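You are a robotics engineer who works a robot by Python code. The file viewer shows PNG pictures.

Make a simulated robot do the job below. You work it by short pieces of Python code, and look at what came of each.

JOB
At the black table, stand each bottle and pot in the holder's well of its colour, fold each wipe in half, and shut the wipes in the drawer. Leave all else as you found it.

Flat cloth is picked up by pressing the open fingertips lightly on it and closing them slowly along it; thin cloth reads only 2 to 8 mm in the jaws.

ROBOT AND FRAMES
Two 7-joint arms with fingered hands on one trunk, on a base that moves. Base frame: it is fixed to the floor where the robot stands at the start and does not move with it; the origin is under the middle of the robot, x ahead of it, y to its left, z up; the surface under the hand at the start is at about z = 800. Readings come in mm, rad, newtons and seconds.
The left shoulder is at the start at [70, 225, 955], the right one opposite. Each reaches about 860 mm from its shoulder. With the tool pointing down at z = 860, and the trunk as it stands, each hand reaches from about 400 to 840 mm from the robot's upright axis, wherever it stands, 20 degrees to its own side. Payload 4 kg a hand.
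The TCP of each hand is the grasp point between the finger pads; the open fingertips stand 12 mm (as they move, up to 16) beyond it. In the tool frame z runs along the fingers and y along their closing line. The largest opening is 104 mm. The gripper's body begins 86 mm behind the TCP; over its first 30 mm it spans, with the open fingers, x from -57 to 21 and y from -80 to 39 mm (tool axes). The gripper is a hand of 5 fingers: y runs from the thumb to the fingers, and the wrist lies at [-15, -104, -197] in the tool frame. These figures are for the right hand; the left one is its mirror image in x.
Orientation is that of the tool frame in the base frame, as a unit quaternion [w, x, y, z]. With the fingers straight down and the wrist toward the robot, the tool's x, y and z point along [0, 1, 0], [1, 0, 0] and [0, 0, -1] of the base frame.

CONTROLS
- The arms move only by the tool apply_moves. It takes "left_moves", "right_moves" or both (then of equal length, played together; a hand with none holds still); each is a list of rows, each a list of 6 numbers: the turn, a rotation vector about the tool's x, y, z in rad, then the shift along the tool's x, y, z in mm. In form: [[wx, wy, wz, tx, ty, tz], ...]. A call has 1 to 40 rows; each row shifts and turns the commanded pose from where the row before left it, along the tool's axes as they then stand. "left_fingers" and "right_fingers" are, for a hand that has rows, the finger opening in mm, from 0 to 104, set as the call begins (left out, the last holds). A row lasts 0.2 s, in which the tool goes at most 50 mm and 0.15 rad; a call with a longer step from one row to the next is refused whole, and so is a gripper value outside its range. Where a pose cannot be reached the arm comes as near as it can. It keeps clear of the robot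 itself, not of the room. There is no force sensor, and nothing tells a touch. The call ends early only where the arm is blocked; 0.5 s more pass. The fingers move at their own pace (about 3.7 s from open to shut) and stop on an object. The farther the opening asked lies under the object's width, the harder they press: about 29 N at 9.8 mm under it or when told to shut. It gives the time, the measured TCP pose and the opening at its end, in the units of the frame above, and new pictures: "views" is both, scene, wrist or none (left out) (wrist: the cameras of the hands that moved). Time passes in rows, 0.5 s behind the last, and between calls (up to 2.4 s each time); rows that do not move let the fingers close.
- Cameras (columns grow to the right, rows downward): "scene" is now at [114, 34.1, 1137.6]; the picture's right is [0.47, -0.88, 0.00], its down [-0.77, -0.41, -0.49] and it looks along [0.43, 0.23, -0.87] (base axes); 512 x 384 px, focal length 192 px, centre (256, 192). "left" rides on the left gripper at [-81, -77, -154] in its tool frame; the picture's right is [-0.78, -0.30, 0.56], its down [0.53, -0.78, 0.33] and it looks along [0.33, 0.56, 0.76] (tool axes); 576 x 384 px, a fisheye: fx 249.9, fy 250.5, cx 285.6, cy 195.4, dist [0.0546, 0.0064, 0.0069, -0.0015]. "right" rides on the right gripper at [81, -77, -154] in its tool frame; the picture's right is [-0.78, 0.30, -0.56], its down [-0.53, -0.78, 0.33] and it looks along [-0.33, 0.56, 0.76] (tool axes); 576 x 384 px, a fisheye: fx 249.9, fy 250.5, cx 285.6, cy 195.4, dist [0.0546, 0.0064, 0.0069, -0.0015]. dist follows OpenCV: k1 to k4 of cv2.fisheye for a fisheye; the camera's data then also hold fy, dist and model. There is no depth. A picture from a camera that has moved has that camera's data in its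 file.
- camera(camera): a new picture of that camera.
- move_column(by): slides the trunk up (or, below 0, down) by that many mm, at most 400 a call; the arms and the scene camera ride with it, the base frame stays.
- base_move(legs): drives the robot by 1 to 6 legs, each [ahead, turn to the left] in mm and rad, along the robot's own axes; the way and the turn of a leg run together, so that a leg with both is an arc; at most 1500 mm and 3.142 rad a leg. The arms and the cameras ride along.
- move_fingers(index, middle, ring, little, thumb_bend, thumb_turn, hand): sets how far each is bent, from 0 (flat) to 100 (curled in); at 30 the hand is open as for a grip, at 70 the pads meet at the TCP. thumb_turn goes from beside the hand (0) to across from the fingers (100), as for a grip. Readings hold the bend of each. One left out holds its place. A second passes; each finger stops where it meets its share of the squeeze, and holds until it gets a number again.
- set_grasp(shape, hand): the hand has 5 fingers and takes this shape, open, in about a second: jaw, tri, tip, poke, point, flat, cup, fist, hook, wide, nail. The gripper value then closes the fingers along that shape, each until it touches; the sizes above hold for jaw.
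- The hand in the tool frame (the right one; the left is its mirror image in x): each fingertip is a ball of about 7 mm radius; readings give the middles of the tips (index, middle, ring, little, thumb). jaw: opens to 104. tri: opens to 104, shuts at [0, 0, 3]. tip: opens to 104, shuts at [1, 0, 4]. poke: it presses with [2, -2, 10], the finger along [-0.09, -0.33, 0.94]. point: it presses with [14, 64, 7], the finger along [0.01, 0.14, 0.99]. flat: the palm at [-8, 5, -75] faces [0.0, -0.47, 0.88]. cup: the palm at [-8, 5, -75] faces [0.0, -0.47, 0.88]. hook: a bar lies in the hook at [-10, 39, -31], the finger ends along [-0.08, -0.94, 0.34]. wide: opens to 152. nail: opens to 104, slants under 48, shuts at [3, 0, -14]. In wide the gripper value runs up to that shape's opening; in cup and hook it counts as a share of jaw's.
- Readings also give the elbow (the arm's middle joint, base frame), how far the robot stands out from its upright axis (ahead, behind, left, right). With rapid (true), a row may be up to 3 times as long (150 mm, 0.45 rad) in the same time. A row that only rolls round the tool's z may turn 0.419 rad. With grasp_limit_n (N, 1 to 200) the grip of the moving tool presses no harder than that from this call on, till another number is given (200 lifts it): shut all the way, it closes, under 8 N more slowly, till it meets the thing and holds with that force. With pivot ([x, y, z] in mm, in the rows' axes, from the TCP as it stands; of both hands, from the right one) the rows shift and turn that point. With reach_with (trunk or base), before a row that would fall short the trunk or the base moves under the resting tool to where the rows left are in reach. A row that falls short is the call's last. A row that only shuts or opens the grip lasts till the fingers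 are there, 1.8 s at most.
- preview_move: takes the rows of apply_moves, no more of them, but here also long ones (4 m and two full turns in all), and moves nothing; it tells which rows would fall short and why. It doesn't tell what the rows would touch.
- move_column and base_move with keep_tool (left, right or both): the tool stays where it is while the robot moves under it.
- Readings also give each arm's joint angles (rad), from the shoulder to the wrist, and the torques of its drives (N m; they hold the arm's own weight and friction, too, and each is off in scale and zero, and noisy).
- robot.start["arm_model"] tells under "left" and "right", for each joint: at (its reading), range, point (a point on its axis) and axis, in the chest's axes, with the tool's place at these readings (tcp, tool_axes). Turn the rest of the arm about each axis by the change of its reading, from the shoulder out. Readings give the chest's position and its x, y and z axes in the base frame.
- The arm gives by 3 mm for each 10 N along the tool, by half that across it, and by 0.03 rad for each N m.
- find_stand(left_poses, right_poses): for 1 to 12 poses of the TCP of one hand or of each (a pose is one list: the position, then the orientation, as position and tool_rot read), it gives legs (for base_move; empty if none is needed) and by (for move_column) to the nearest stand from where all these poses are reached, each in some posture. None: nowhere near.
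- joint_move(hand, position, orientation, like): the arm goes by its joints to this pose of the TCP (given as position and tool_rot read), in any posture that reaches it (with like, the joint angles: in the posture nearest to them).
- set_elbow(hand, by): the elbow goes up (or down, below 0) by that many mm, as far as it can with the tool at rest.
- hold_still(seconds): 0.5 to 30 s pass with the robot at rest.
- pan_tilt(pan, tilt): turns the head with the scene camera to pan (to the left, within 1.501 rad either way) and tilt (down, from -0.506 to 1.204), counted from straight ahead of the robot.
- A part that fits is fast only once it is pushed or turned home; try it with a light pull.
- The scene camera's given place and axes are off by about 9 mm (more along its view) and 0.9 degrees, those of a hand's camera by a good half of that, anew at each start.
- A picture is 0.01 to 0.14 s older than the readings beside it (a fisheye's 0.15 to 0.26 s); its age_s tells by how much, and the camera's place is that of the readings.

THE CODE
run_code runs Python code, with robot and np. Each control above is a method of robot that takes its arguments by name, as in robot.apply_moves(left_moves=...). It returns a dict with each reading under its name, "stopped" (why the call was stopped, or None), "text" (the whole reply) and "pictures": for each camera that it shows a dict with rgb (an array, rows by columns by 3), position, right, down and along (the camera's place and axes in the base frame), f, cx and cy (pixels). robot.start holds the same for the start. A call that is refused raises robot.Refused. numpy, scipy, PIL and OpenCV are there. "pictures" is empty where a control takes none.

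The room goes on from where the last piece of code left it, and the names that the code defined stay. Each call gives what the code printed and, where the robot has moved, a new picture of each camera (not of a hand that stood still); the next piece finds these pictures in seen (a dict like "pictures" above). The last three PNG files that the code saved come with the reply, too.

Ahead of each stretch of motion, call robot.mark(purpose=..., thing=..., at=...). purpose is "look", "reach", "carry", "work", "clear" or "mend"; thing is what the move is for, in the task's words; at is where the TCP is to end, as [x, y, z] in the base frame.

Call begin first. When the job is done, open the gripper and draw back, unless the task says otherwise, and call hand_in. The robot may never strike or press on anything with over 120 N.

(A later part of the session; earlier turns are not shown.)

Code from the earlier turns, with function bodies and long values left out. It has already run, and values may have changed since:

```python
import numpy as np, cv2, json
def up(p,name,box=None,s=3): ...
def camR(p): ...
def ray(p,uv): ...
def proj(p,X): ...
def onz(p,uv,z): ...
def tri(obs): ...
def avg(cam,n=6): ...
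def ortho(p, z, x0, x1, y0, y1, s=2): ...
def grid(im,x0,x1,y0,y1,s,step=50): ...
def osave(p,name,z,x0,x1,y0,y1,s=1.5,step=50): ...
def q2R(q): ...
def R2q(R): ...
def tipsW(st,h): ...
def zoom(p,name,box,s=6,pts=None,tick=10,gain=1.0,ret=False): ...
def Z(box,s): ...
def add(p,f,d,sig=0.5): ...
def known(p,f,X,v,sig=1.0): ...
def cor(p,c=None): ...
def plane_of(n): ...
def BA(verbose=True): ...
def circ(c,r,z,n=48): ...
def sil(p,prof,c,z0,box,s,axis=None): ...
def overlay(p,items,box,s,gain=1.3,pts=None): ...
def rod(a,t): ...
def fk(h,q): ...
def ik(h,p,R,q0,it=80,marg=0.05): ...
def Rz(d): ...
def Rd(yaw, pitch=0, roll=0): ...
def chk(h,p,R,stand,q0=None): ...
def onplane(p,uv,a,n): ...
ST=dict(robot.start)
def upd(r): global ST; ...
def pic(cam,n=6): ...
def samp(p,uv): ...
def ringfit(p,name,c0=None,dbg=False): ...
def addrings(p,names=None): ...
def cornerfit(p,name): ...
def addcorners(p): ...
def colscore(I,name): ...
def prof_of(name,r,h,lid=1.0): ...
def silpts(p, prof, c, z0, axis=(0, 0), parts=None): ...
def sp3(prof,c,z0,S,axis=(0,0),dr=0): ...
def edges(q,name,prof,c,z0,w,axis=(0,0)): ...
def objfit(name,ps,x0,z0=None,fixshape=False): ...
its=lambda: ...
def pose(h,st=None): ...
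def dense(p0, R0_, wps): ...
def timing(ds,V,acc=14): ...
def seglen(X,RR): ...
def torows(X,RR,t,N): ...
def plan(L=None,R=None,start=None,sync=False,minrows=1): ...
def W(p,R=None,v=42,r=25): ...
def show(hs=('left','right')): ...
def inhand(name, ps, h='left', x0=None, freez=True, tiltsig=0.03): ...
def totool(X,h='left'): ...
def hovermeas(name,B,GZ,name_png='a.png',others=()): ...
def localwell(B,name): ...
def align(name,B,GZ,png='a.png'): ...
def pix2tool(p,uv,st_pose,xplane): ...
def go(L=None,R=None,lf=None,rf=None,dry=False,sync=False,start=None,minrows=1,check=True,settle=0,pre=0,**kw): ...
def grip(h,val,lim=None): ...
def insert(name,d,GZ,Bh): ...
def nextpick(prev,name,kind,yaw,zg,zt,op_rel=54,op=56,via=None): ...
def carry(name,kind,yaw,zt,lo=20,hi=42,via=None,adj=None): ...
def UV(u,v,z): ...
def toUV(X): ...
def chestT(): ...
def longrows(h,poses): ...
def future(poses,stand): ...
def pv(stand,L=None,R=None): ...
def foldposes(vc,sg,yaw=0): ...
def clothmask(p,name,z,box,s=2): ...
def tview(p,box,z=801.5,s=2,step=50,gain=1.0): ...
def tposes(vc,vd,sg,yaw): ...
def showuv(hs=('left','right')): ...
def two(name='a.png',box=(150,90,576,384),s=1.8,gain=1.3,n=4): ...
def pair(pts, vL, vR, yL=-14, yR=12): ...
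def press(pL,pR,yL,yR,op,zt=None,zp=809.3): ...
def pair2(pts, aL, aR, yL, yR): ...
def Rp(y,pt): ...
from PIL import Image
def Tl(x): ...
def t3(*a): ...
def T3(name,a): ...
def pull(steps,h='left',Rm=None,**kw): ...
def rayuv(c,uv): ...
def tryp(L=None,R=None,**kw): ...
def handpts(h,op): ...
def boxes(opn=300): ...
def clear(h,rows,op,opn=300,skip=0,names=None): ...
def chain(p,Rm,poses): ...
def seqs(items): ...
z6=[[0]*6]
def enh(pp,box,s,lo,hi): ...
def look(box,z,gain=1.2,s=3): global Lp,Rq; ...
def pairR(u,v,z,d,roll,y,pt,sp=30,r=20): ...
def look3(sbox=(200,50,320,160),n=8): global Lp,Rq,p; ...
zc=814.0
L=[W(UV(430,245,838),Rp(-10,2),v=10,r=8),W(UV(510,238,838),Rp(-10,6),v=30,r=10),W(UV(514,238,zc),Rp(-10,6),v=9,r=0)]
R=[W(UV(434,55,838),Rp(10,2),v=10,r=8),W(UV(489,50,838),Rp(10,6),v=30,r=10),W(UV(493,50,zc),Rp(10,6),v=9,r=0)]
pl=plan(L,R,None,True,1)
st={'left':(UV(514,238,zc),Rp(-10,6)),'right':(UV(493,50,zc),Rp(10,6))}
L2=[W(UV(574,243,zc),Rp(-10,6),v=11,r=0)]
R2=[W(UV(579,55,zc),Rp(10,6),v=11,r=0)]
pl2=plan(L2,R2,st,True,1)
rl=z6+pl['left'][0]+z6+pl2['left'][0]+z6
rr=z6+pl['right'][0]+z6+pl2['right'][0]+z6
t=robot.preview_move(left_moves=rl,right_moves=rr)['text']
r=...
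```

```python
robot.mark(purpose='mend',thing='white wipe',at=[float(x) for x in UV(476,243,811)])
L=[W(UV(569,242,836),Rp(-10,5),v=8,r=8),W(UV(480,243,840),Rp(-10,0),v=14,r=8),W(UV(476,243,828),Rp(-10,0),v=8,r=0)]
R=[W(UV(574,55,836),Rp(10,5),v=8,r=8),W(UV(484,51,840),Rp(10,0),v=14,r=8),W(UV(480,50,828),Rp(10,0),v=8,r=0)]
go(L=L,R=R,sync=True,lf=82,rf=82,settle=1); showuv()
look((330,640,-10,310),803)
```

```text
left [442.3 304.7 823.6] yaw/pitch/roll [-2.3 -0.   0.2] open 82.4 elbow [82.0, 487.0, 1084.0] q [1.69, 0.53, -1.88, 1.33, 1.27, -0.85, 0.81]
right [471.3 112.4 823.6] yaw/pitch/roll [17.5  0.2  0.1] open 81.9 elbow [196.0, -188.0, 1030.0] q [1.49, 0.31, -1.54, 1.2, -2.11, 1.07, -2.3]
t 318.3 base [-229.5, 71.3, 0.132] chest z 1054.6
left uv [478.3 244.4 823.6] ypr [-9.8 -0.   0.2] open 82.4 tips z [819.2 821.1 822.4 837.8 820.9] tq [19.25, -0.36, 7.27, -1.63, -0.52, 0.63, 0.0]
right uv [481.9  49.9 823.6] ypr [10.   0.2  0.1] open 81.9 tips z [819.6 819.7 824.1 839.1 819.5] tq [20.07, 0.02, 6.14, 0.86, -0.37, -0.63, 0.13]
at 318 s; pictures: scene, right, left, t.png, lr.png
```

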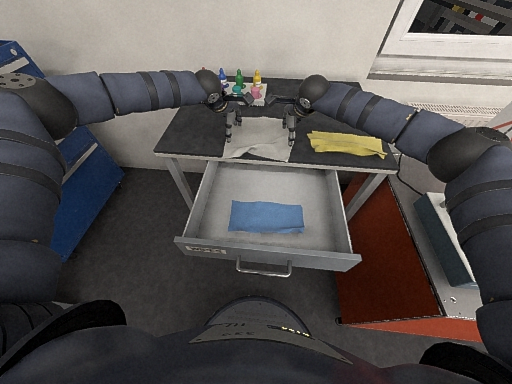

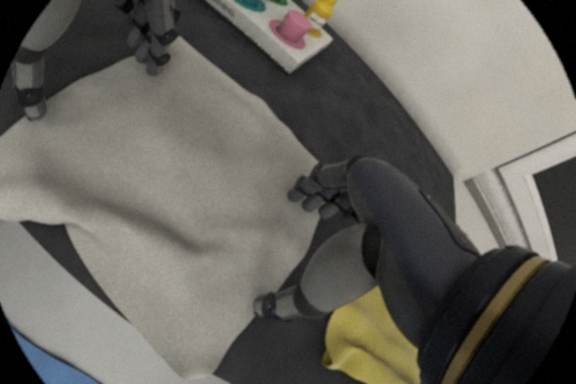

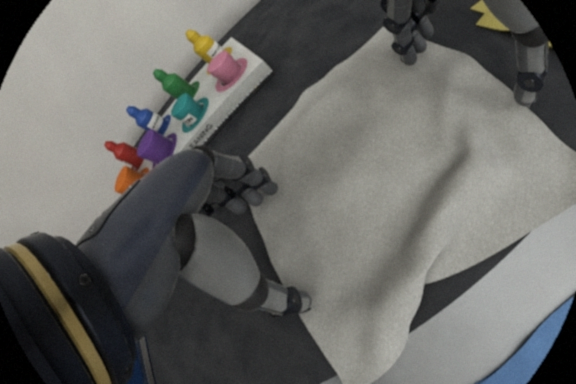

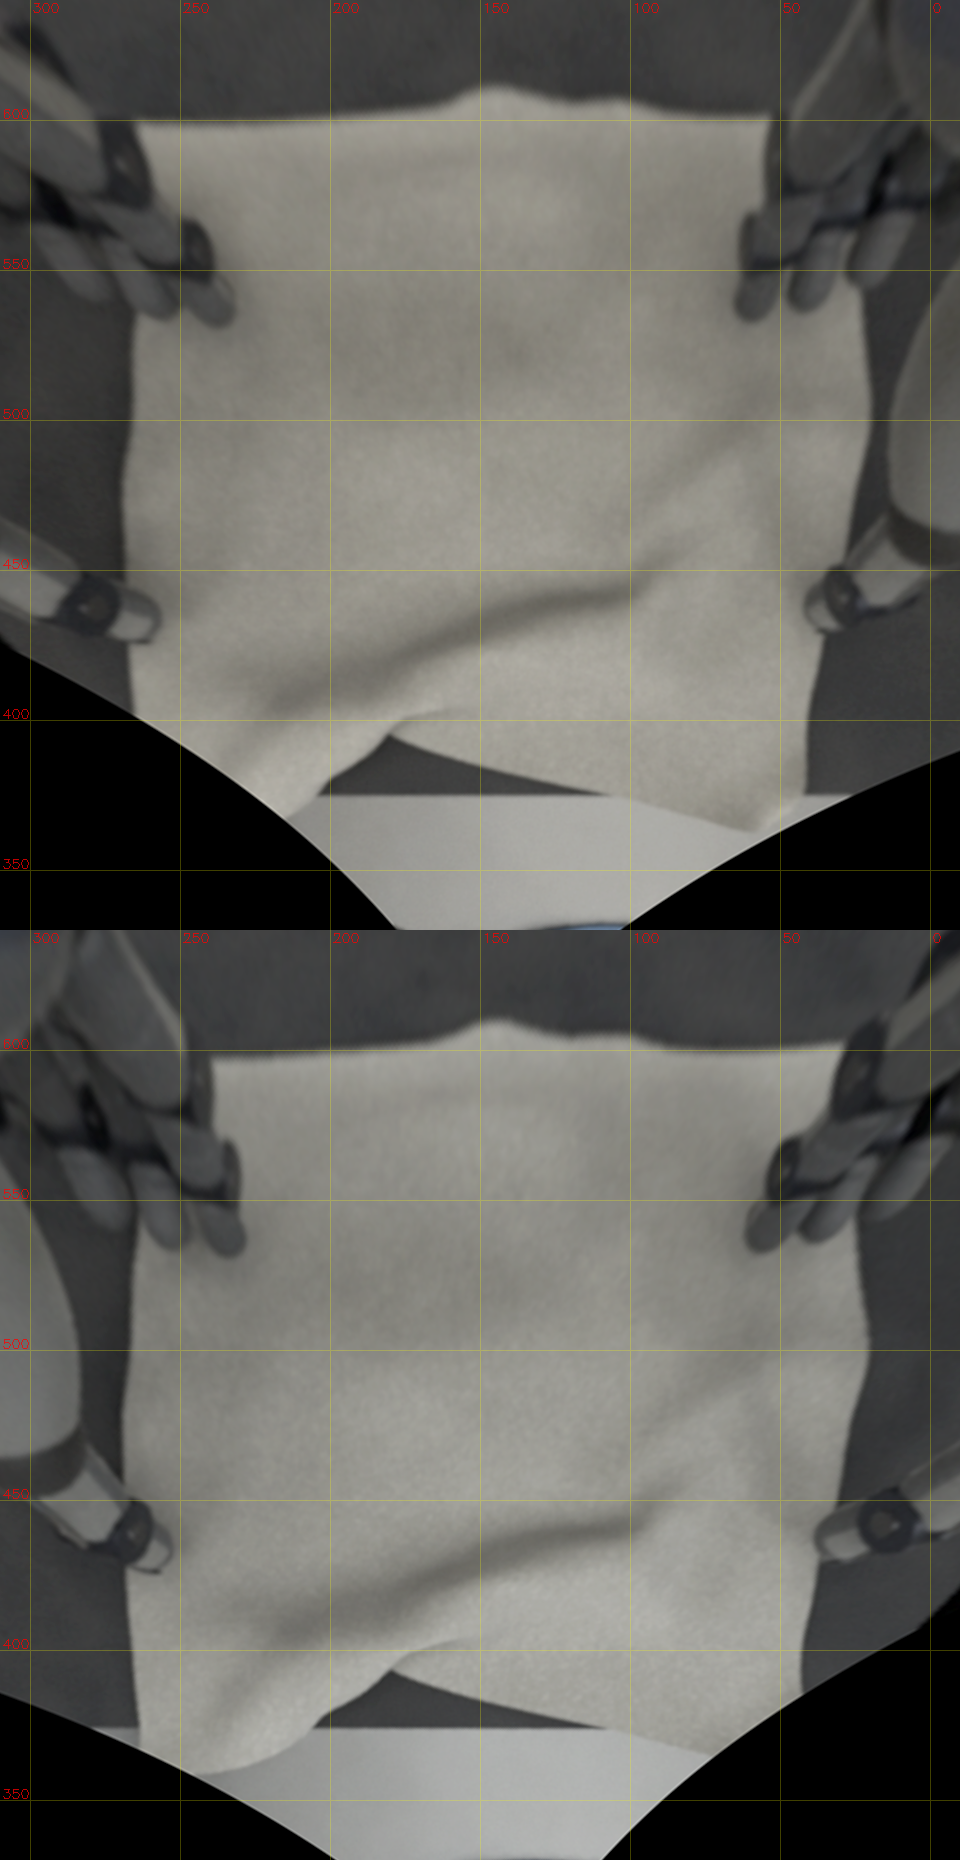

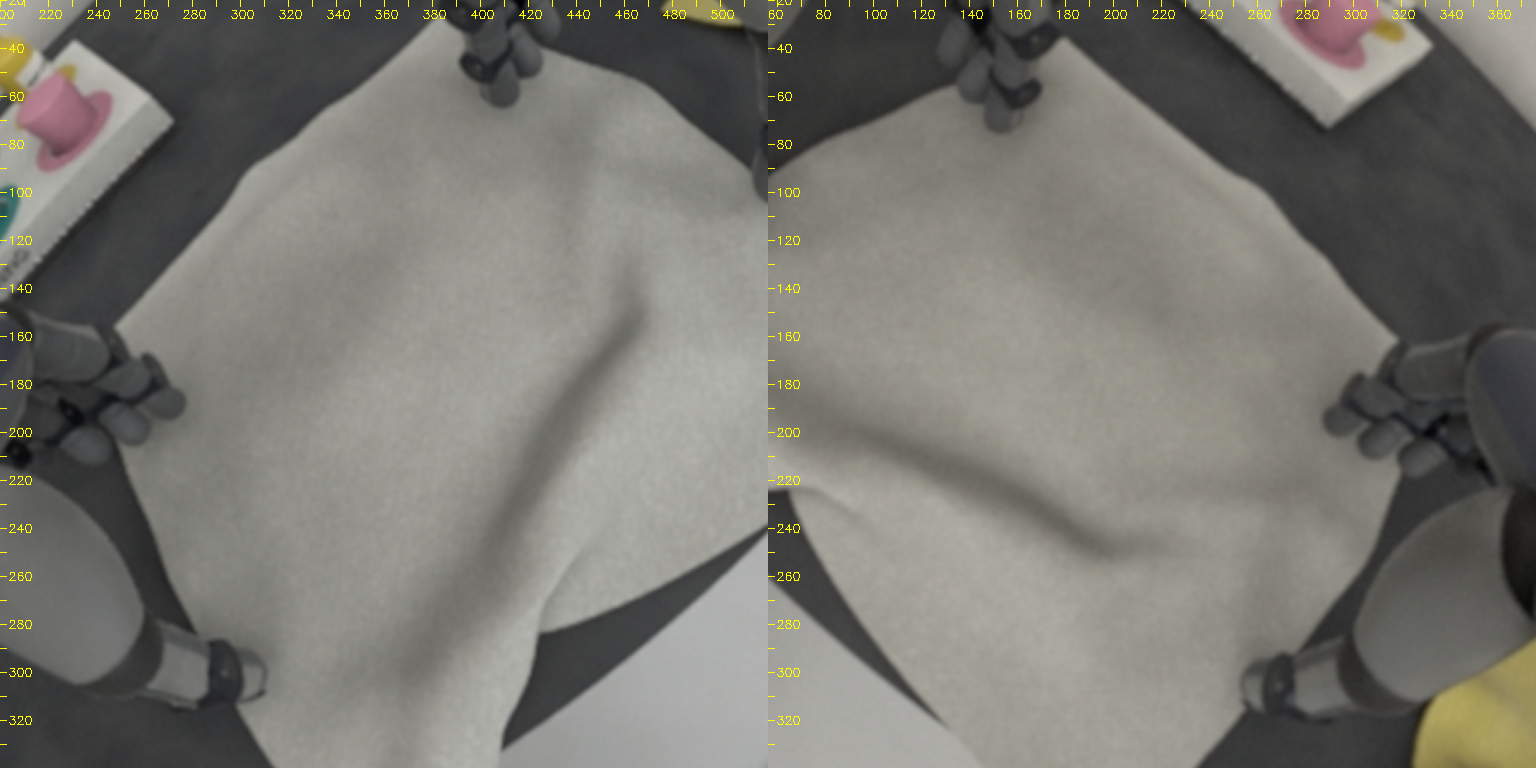

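```python
go(L=[W(UV(475,245,819),Rp(-10,0),v=7,r=2),W(UV(474.5,245,809.4),Rp(-10,0),v=6,r=0)],R=[W(UV(479,58,820),Rp(10,0),v=7,r=2),W(UV(478.5,58,809.6),Rp(10,0),v=6,r=0)],sync=True,settle=1)
showuv()
r=upd(robot.apply_moves(left_moves=z6*20,right_moves=z6*20,left_fingers=0,right_fingers=0,grasp_limit_n=15)); print(r['stopped'])
showuv()
look((330,640,-10,310),803)
```

```text
left [438.6 304.2 812.1] yaw/pitch/roll [-2.8  0.3  0.2] open 82.1 elbow [81.0, 489.0, 1078.0] q [1.67, 0.54, -1.88, 1.34, 1.24, -0.83, 0.83]
right [466.6 120.2 812.3] yaw/pitch/roll [17.5  0.2 -0.1] open 82.1 elbow [195.9, -181.0, 1025.0] q [1.48, 0.29, -1.56, 1.2, -2.13, 1.06, -2.28]
t 319.8 base [-229.5, 71.3, 0.132] chest z 1054.7
left uv [474.6 244.3 812.1] ypr [-10.3   0.3   0.2] open 82.1 tips z [807.9 809.  811.2 826.6 809.1] tq [17.54, -0.95, 6.02, -1.12, -0.31, 0.38, 0.01]
right uv [478.3  58.3 812.3] ypr [10.   0.2 -0.1] open 82.1 tips z [808.3 808.5 813.  828.  808.2] tq [17.88, -0.5, 4.86, 0.83, 0.04, -0.19, 0.14]
None
left uv [475.5 243.5 812.2] ypr [-10.4   0.4  -0.1] open 26.1 tips z [810.6 808.3 812.  823.8 814. ] tq [16.83, 0.26, 5.65, -0.63, -0.04, -0.1, 0.01]
right uv [478.3  58.4 811.9] ypr [10. -0.  0.] open 5.2 tips z [808.5 809.1 812.3 824.  810. ] tq [17.82, -0.05, 4.71, 1.08, -0.16, -0.09, 0.1]
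at 325 s; pictures: scene, right, left, t.png, lr.png
```

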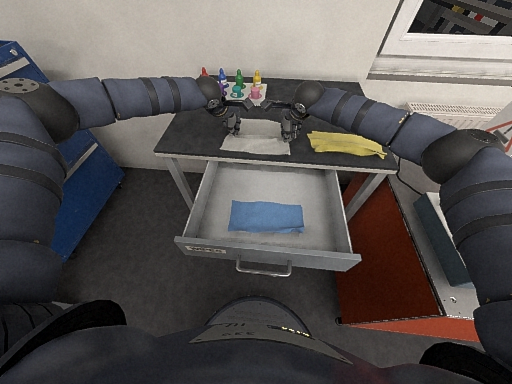

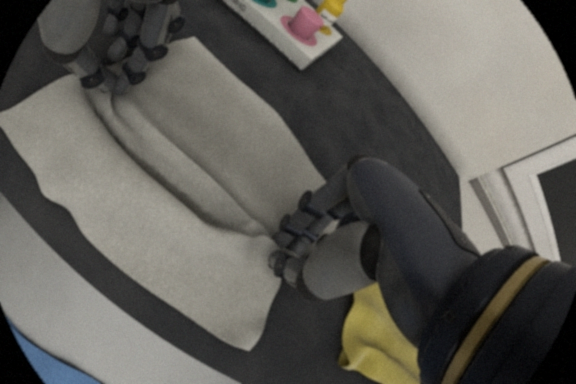

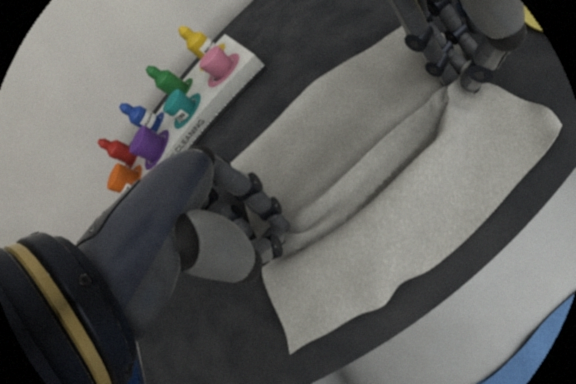

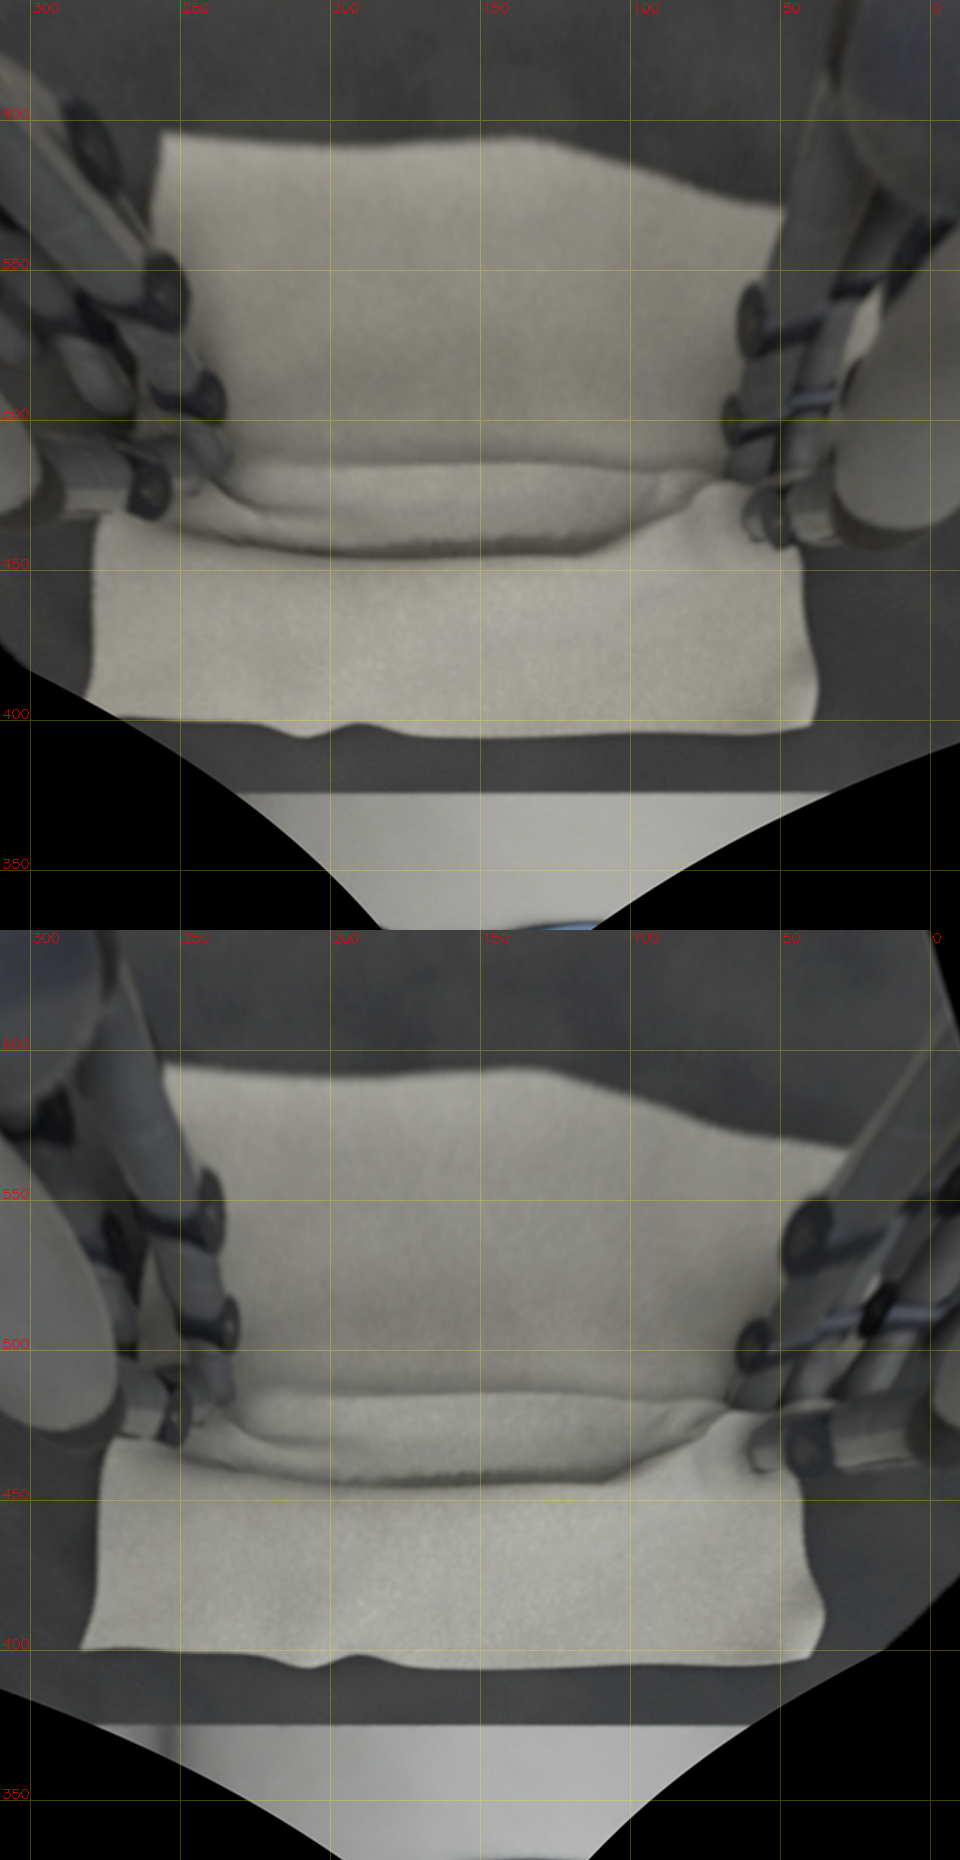

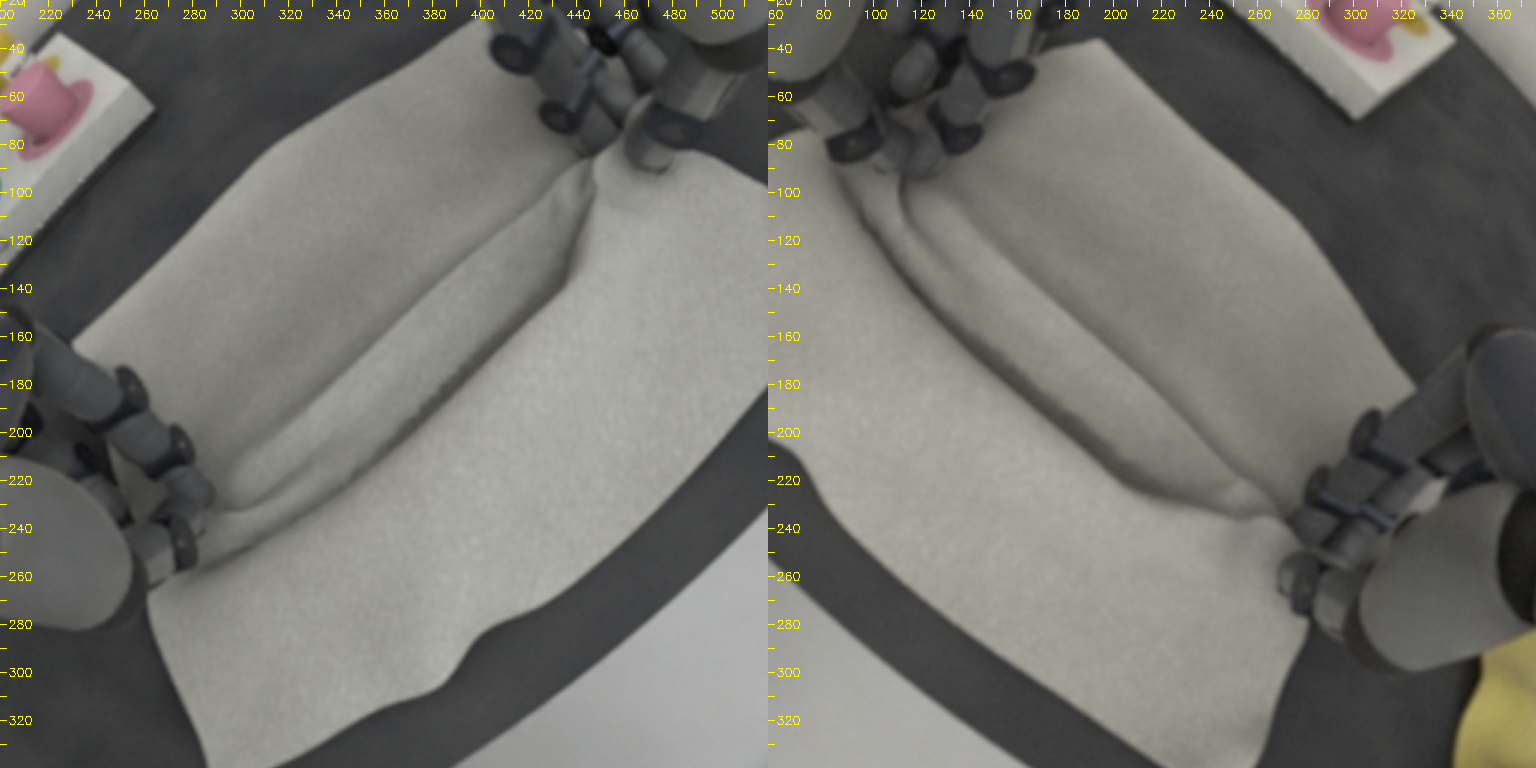

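```python
print(ST['left_fingertips'],ST['left_bend']); print(ST['right_fingertips'],ST['right_bend'])
Lp=pic('left',8); Rq=pic('right',8)
zoom(Lp,'l.png',(230,180,350,300),s=7,gain=1.5)
zoom(Rq,'r.png',(60,30,180,140),s=7,gain=1.5)
```

```text
[[-6.2, 9.3, 1.7], [10.6, 39.5, 4.2], [27.9, 22.4, 0.3], [43.3, 25.1, -11.5], [0.4, 1.5, -1.8]] [70.0, 45.0, 58.0, 58.0, 79.0, 100.0]
[[5.3, 2.0, 3.4], [-9.8, 1.6, 2.8], [-27.8, 0.1, -0.4], [-42.1, 1.8, -12.1], [2.0, -12.9, 1.9]] [71.0, 71.0, 72.0, 72.0, 63.0, 100.0]
at 325 s; pictures: l.png, r.png
```

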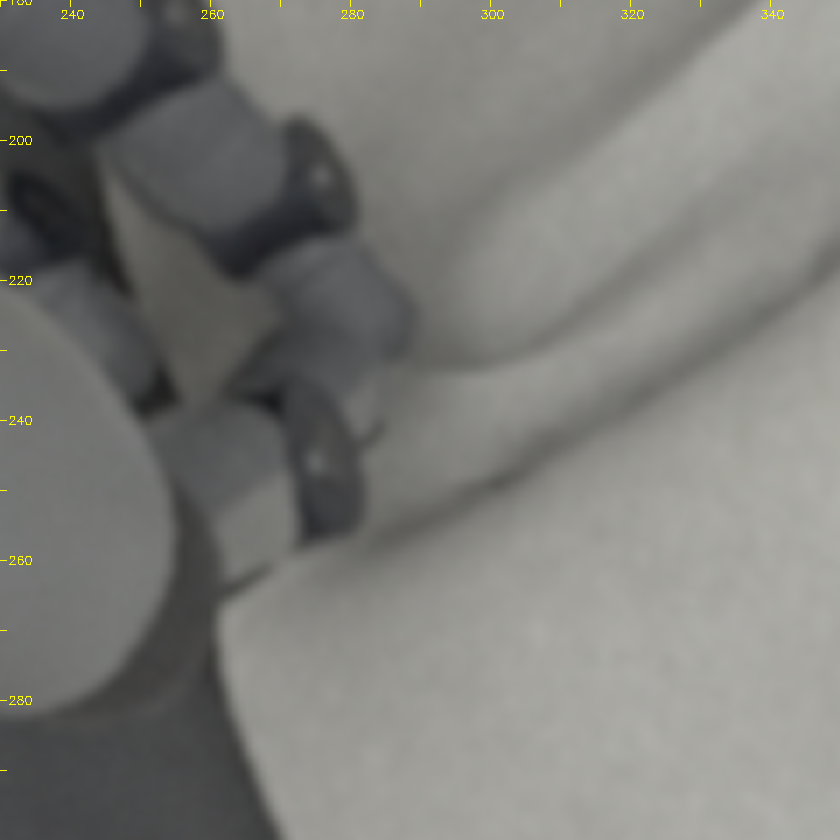

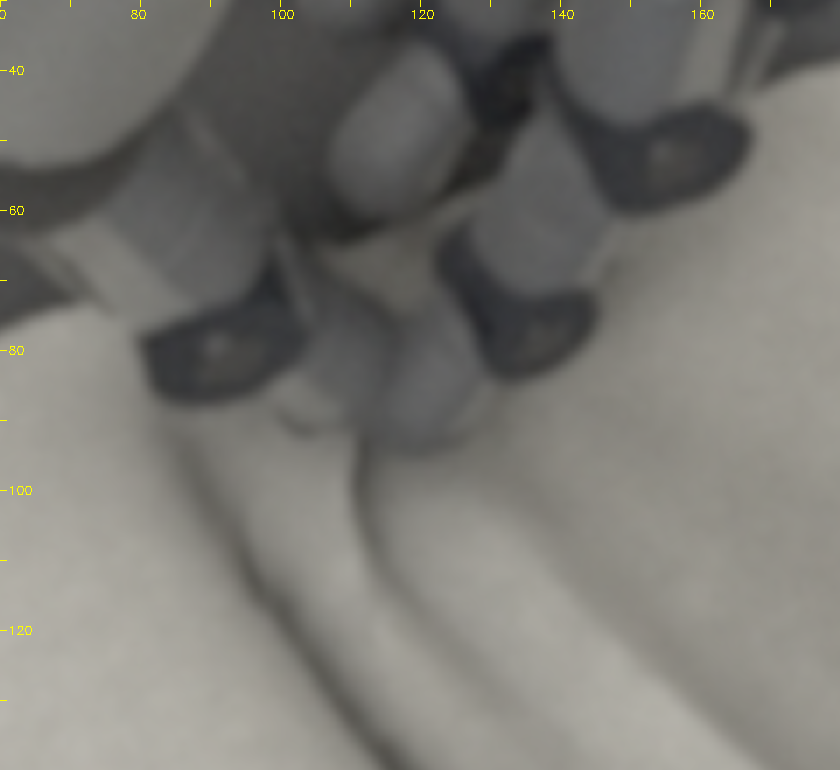

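```python
r=upd(robot.apply_moves(left_moves=[[0,0,0,0,0,-0.8]]+z6*12,left_fingers=80,grasp_limit_n=29)); print(r['stopped'])
showuv(); print(ST['left_fingertips'])
look((330,640,-10,310),803)
```

```text
None
left uv [474.5 244.1 812.5] ypr [-10.3   0.2   0. ] open 76.0 tips z [808.8 808.1 812.8 825.5 809.2] tq [17.0, -0.24, 5.98, -0.92, -0.22, 0.06, 0.0]
right uv [478.4  57.5 813.1] ypr [10.  -0.  -0.2] open 0.0 tips z [809.8 807.7 813.6 825.3 810.4] tq [16.96, -1.1, 4.27, 1.43, 0.17, -0.33, 0.19]
[[-6.3, 43.5, 3.8], [11.5, 45.1, 4.5], [26.9, 39.3, -0.2], [41.6, 40.3, -12.9], [-0.3, -45.1, 3.2]]
at 328 s; pictures: scene, left, t.png, lr.png
```

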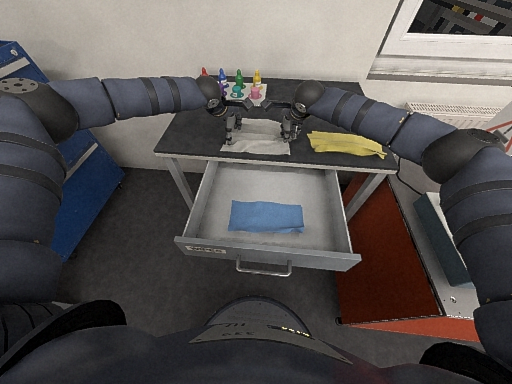

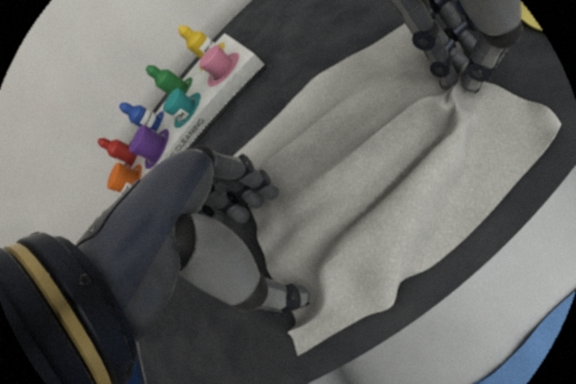

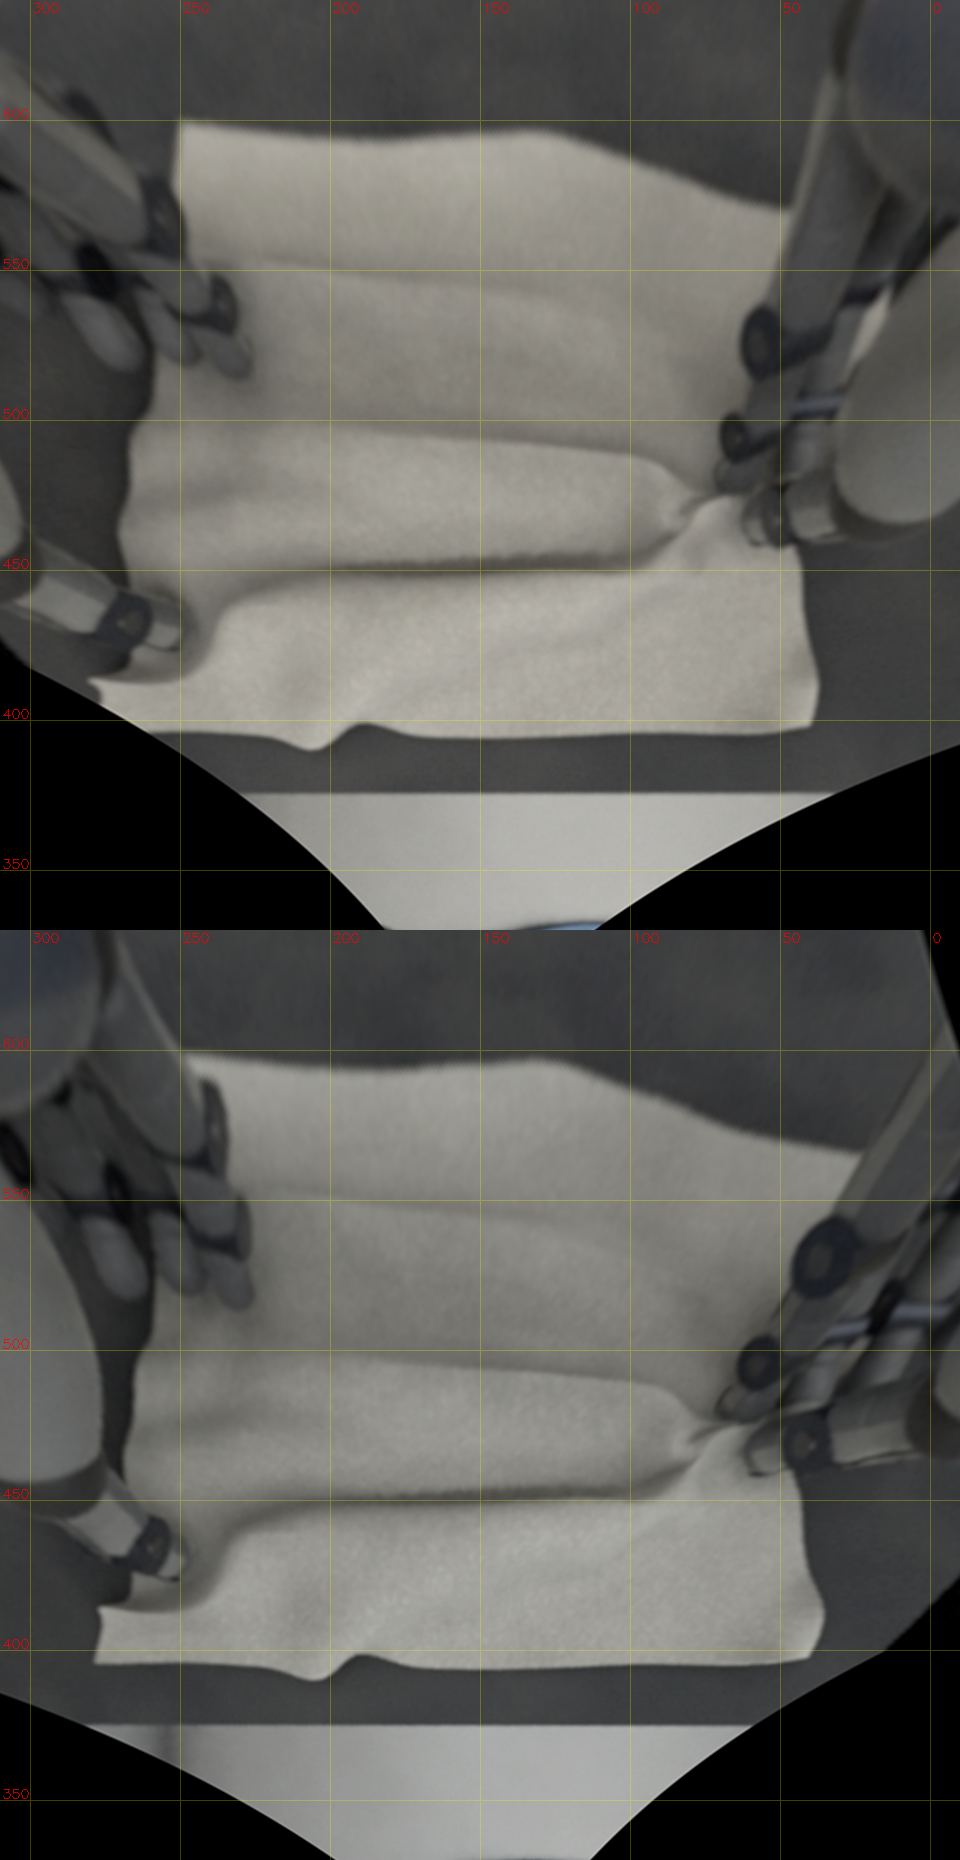

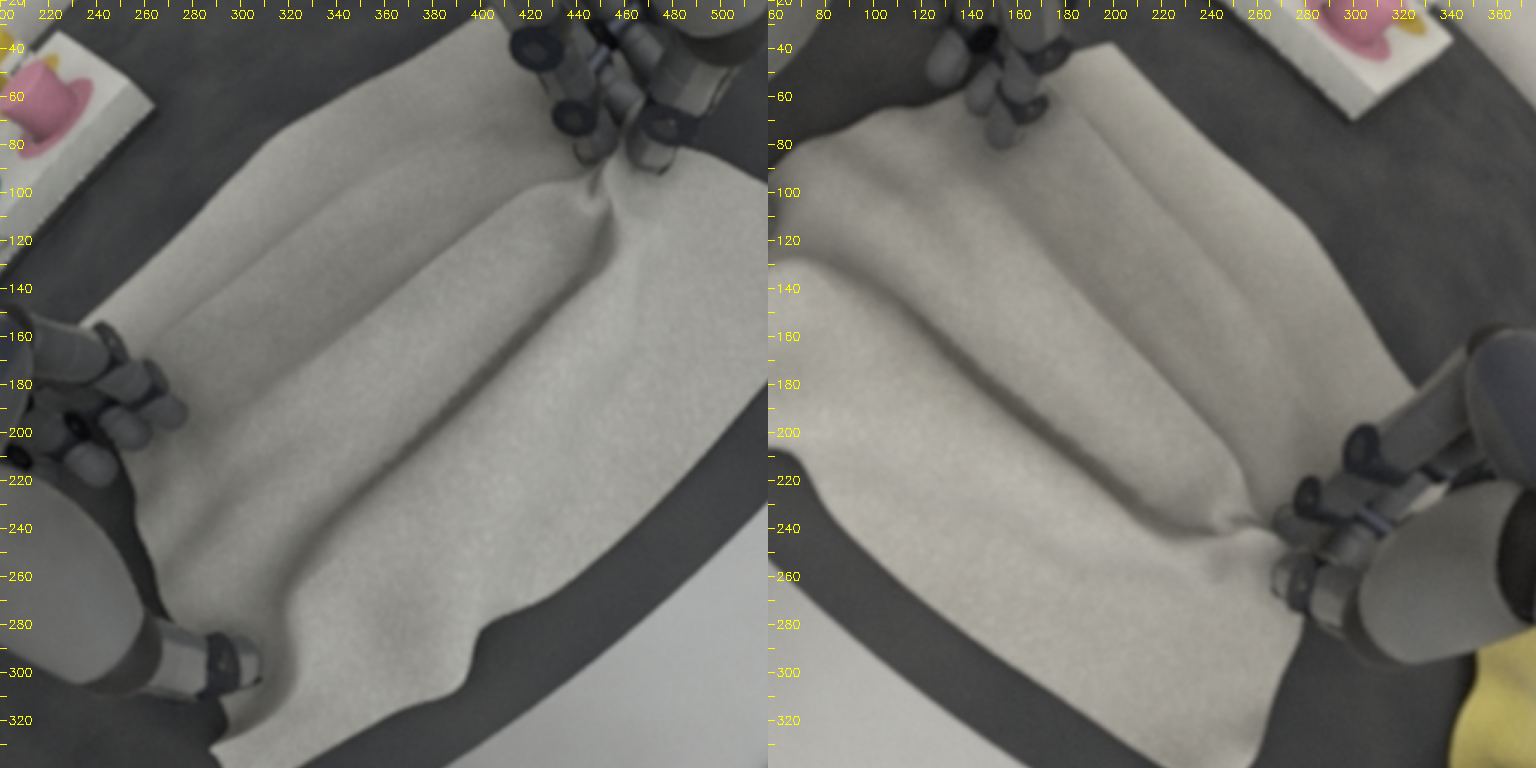

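```python
r=upd(robot.apply_moves(left_moves=z6*17,left_fingers=0,grasp_limit_n=29)); print(r['stopped'])
showuv(); print(ST['left_fingertips'])
look((330,640,-10,310),803)
zoom(Rq,'r.png',(60,30,180,140),s=7,gain=1.5)
```

```text
None
left uv [474.4 244.3 811.9] ypr [-10.3  -0.    0. ] open 0.0 tips z [807.7 808.2 811.6 823.9 815.9] tq [16.85, -0.27, 6.23, -0.64, -0.16, 0.11, -0.05]
right uv [478.4  57.6 813.1] ypr [10.  -0.  -0.2] open 0.0 tips z [809.8 809.1 813.6 825.3 810.4] tq [16.57, -1.08, 4.31, 1.6, 0.12, -0.37, 0.2]
[[-7.4, 1.1, 4.2], [12.2, -2.3, 3.7], [27.6, 0.6, 0.3], [42.6, 2.1, -12.0], [0.9, 10.8, -4.0]]
at 333 s; pictures: scene, left, t.png, lr.png, r.png
```

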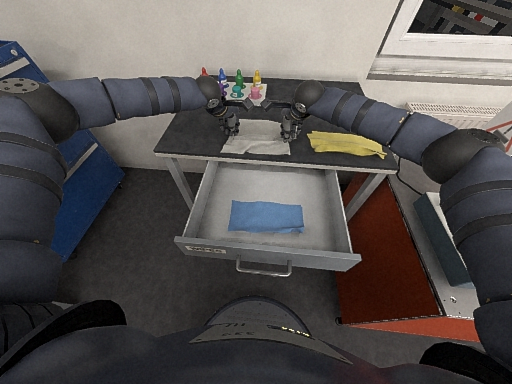

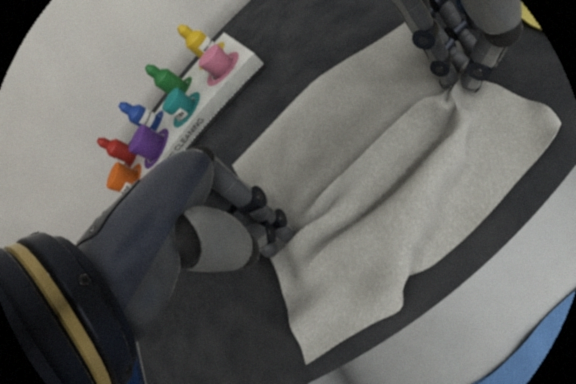

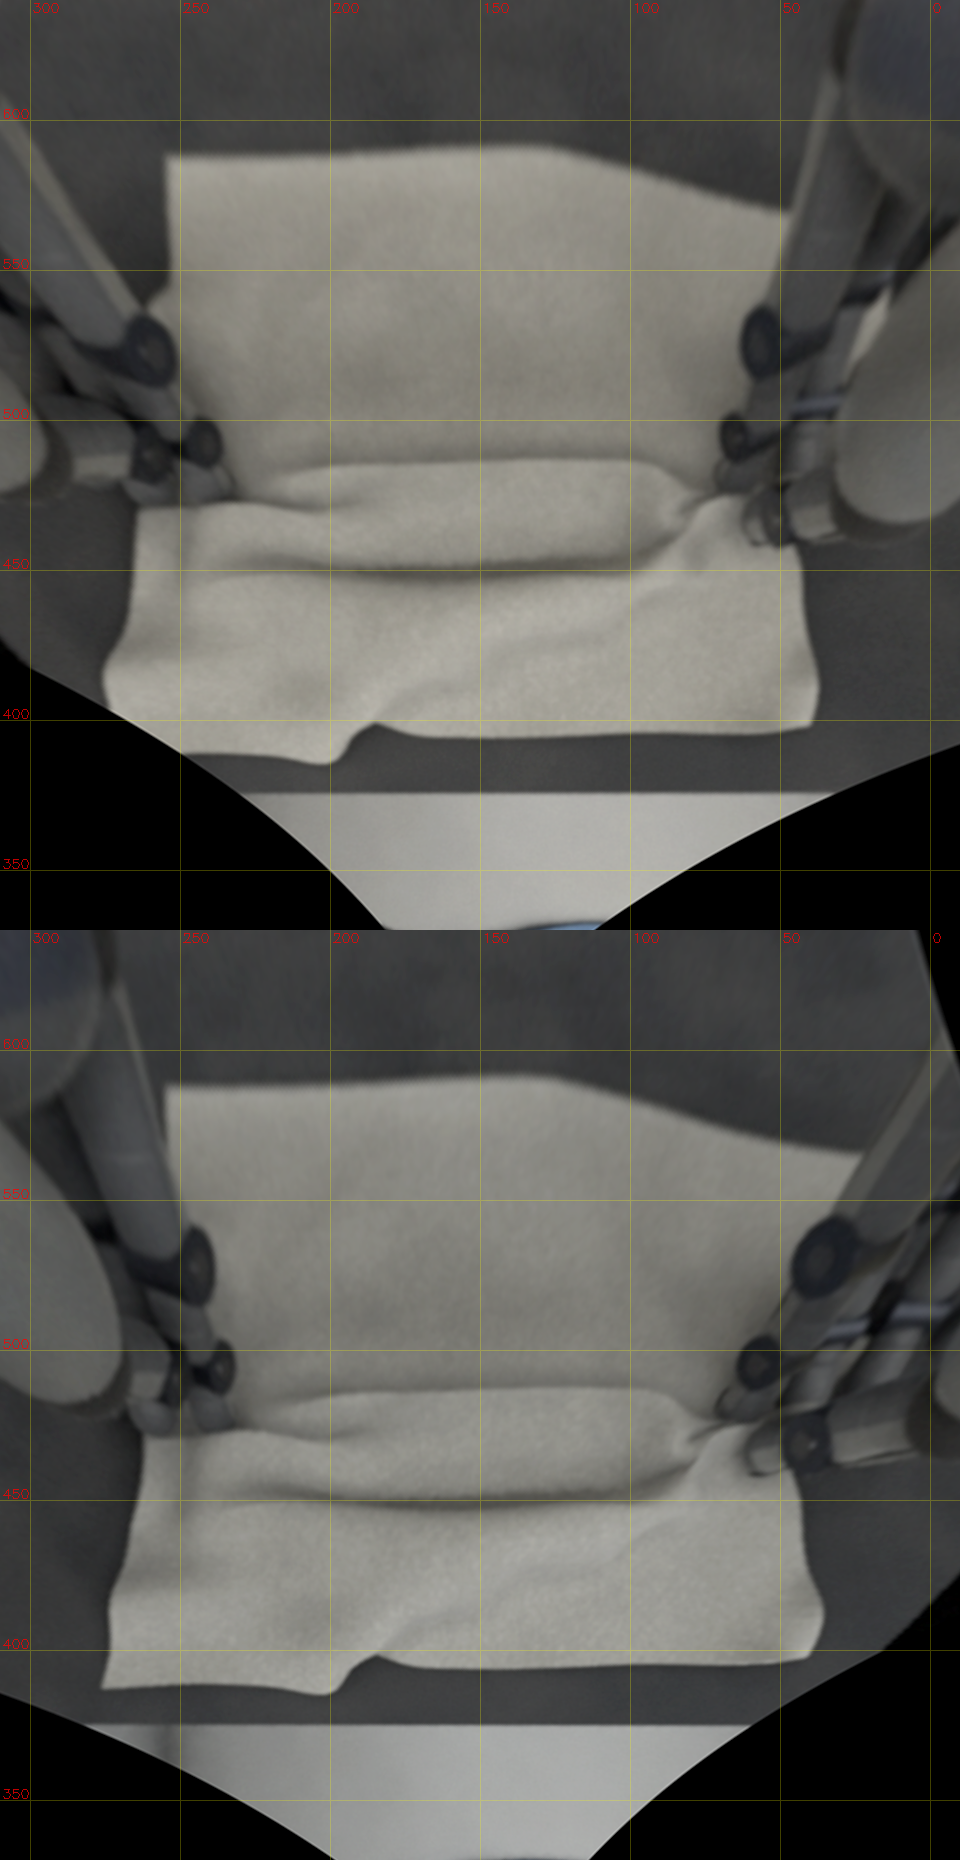

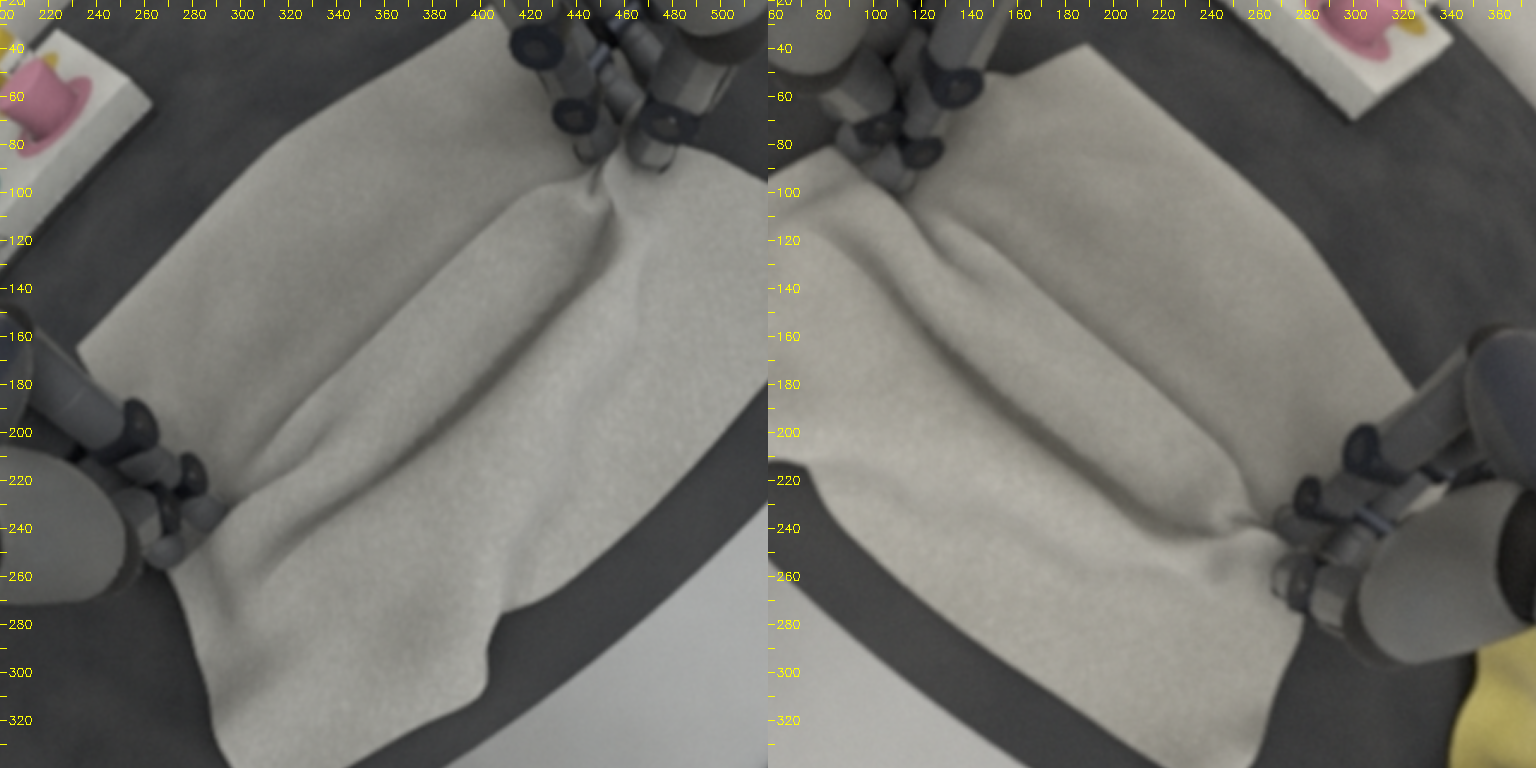

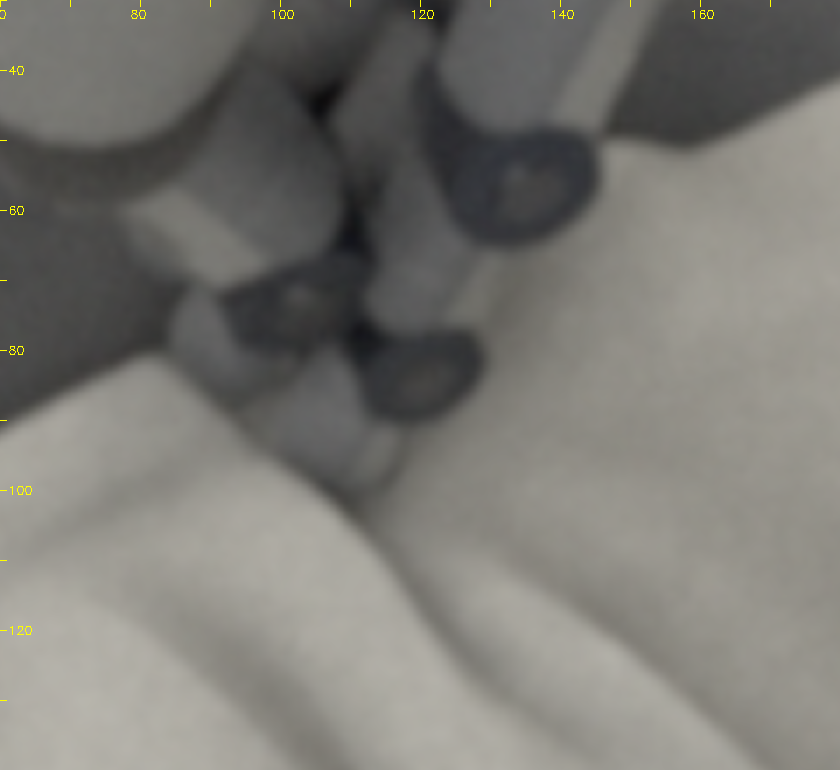

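```python
rows=[[0,0,0,0,0,-8]]*3
RL_=pose('left')[1]
r=go(L=[W(UV(474.4,244,838),Rp(-10,1),v=9,r=0)],lf=44,settle=3)
go(L=[W(UV(474,241,824),Rp(-10,1.5),v=8,r=0)],settle=1)
showuv(); print(ST['left_fingertips'])
look((330,640,-10,310),803)
zoom(Lp,'l.png',(220,170,360,310),s=6,gain=1.5)
```

```text
left [438.  304.  836.9] yaw/pitch/roll [-2.8  1.   0. ] open 40.9 elbow [77.0, 493.0, 1088.0] q [1.7, 0.56, -1.86, 1.37, 1.25, -0.87, 0.82]
t 336.4 base [-229.5, 71.3, 0.132] chest z 1054.6
left [438.4 300.6 823.6] yaw/pitch/roll [-2.4  1.3  0.5] open 40.9 elbow [80.0, 490.0, 1082.0] q [1.68, 0.55, -1.87, 1.37, 1.21, -0.86, 0.86]
t 337.1 base [-229.5, 71.3, 0.13] chest z 1054.6
left uv [473.9 240.8 823.6] ypr [-9.9  1.3  0.5] open 40.9 tips z [819.9 820.3 824.3 837.7 820.1] tq [19.51, -0.53, 7.39, -1.48, -0.64, 0.67, 0.06]
right uv [478.5  57.6 813.1] ypr [10.  -0.  -0.2] open 0.0 tips z [809.8 809.1 813.6 825.3 810.4] tq [16.97, -1.28, 4.43, 1.13, 0.12, -0.34, 0.23]
[[-6.0, 29.3, 4.3], [11.2, 28.9, 4.1], [27.0, 29.0, 0.2], [43.0, 30.7, -13.0], [0.7, -29.9, 2.8]]
at 337 s; pictures: scene, left, t.png, lr.png, l.png
```

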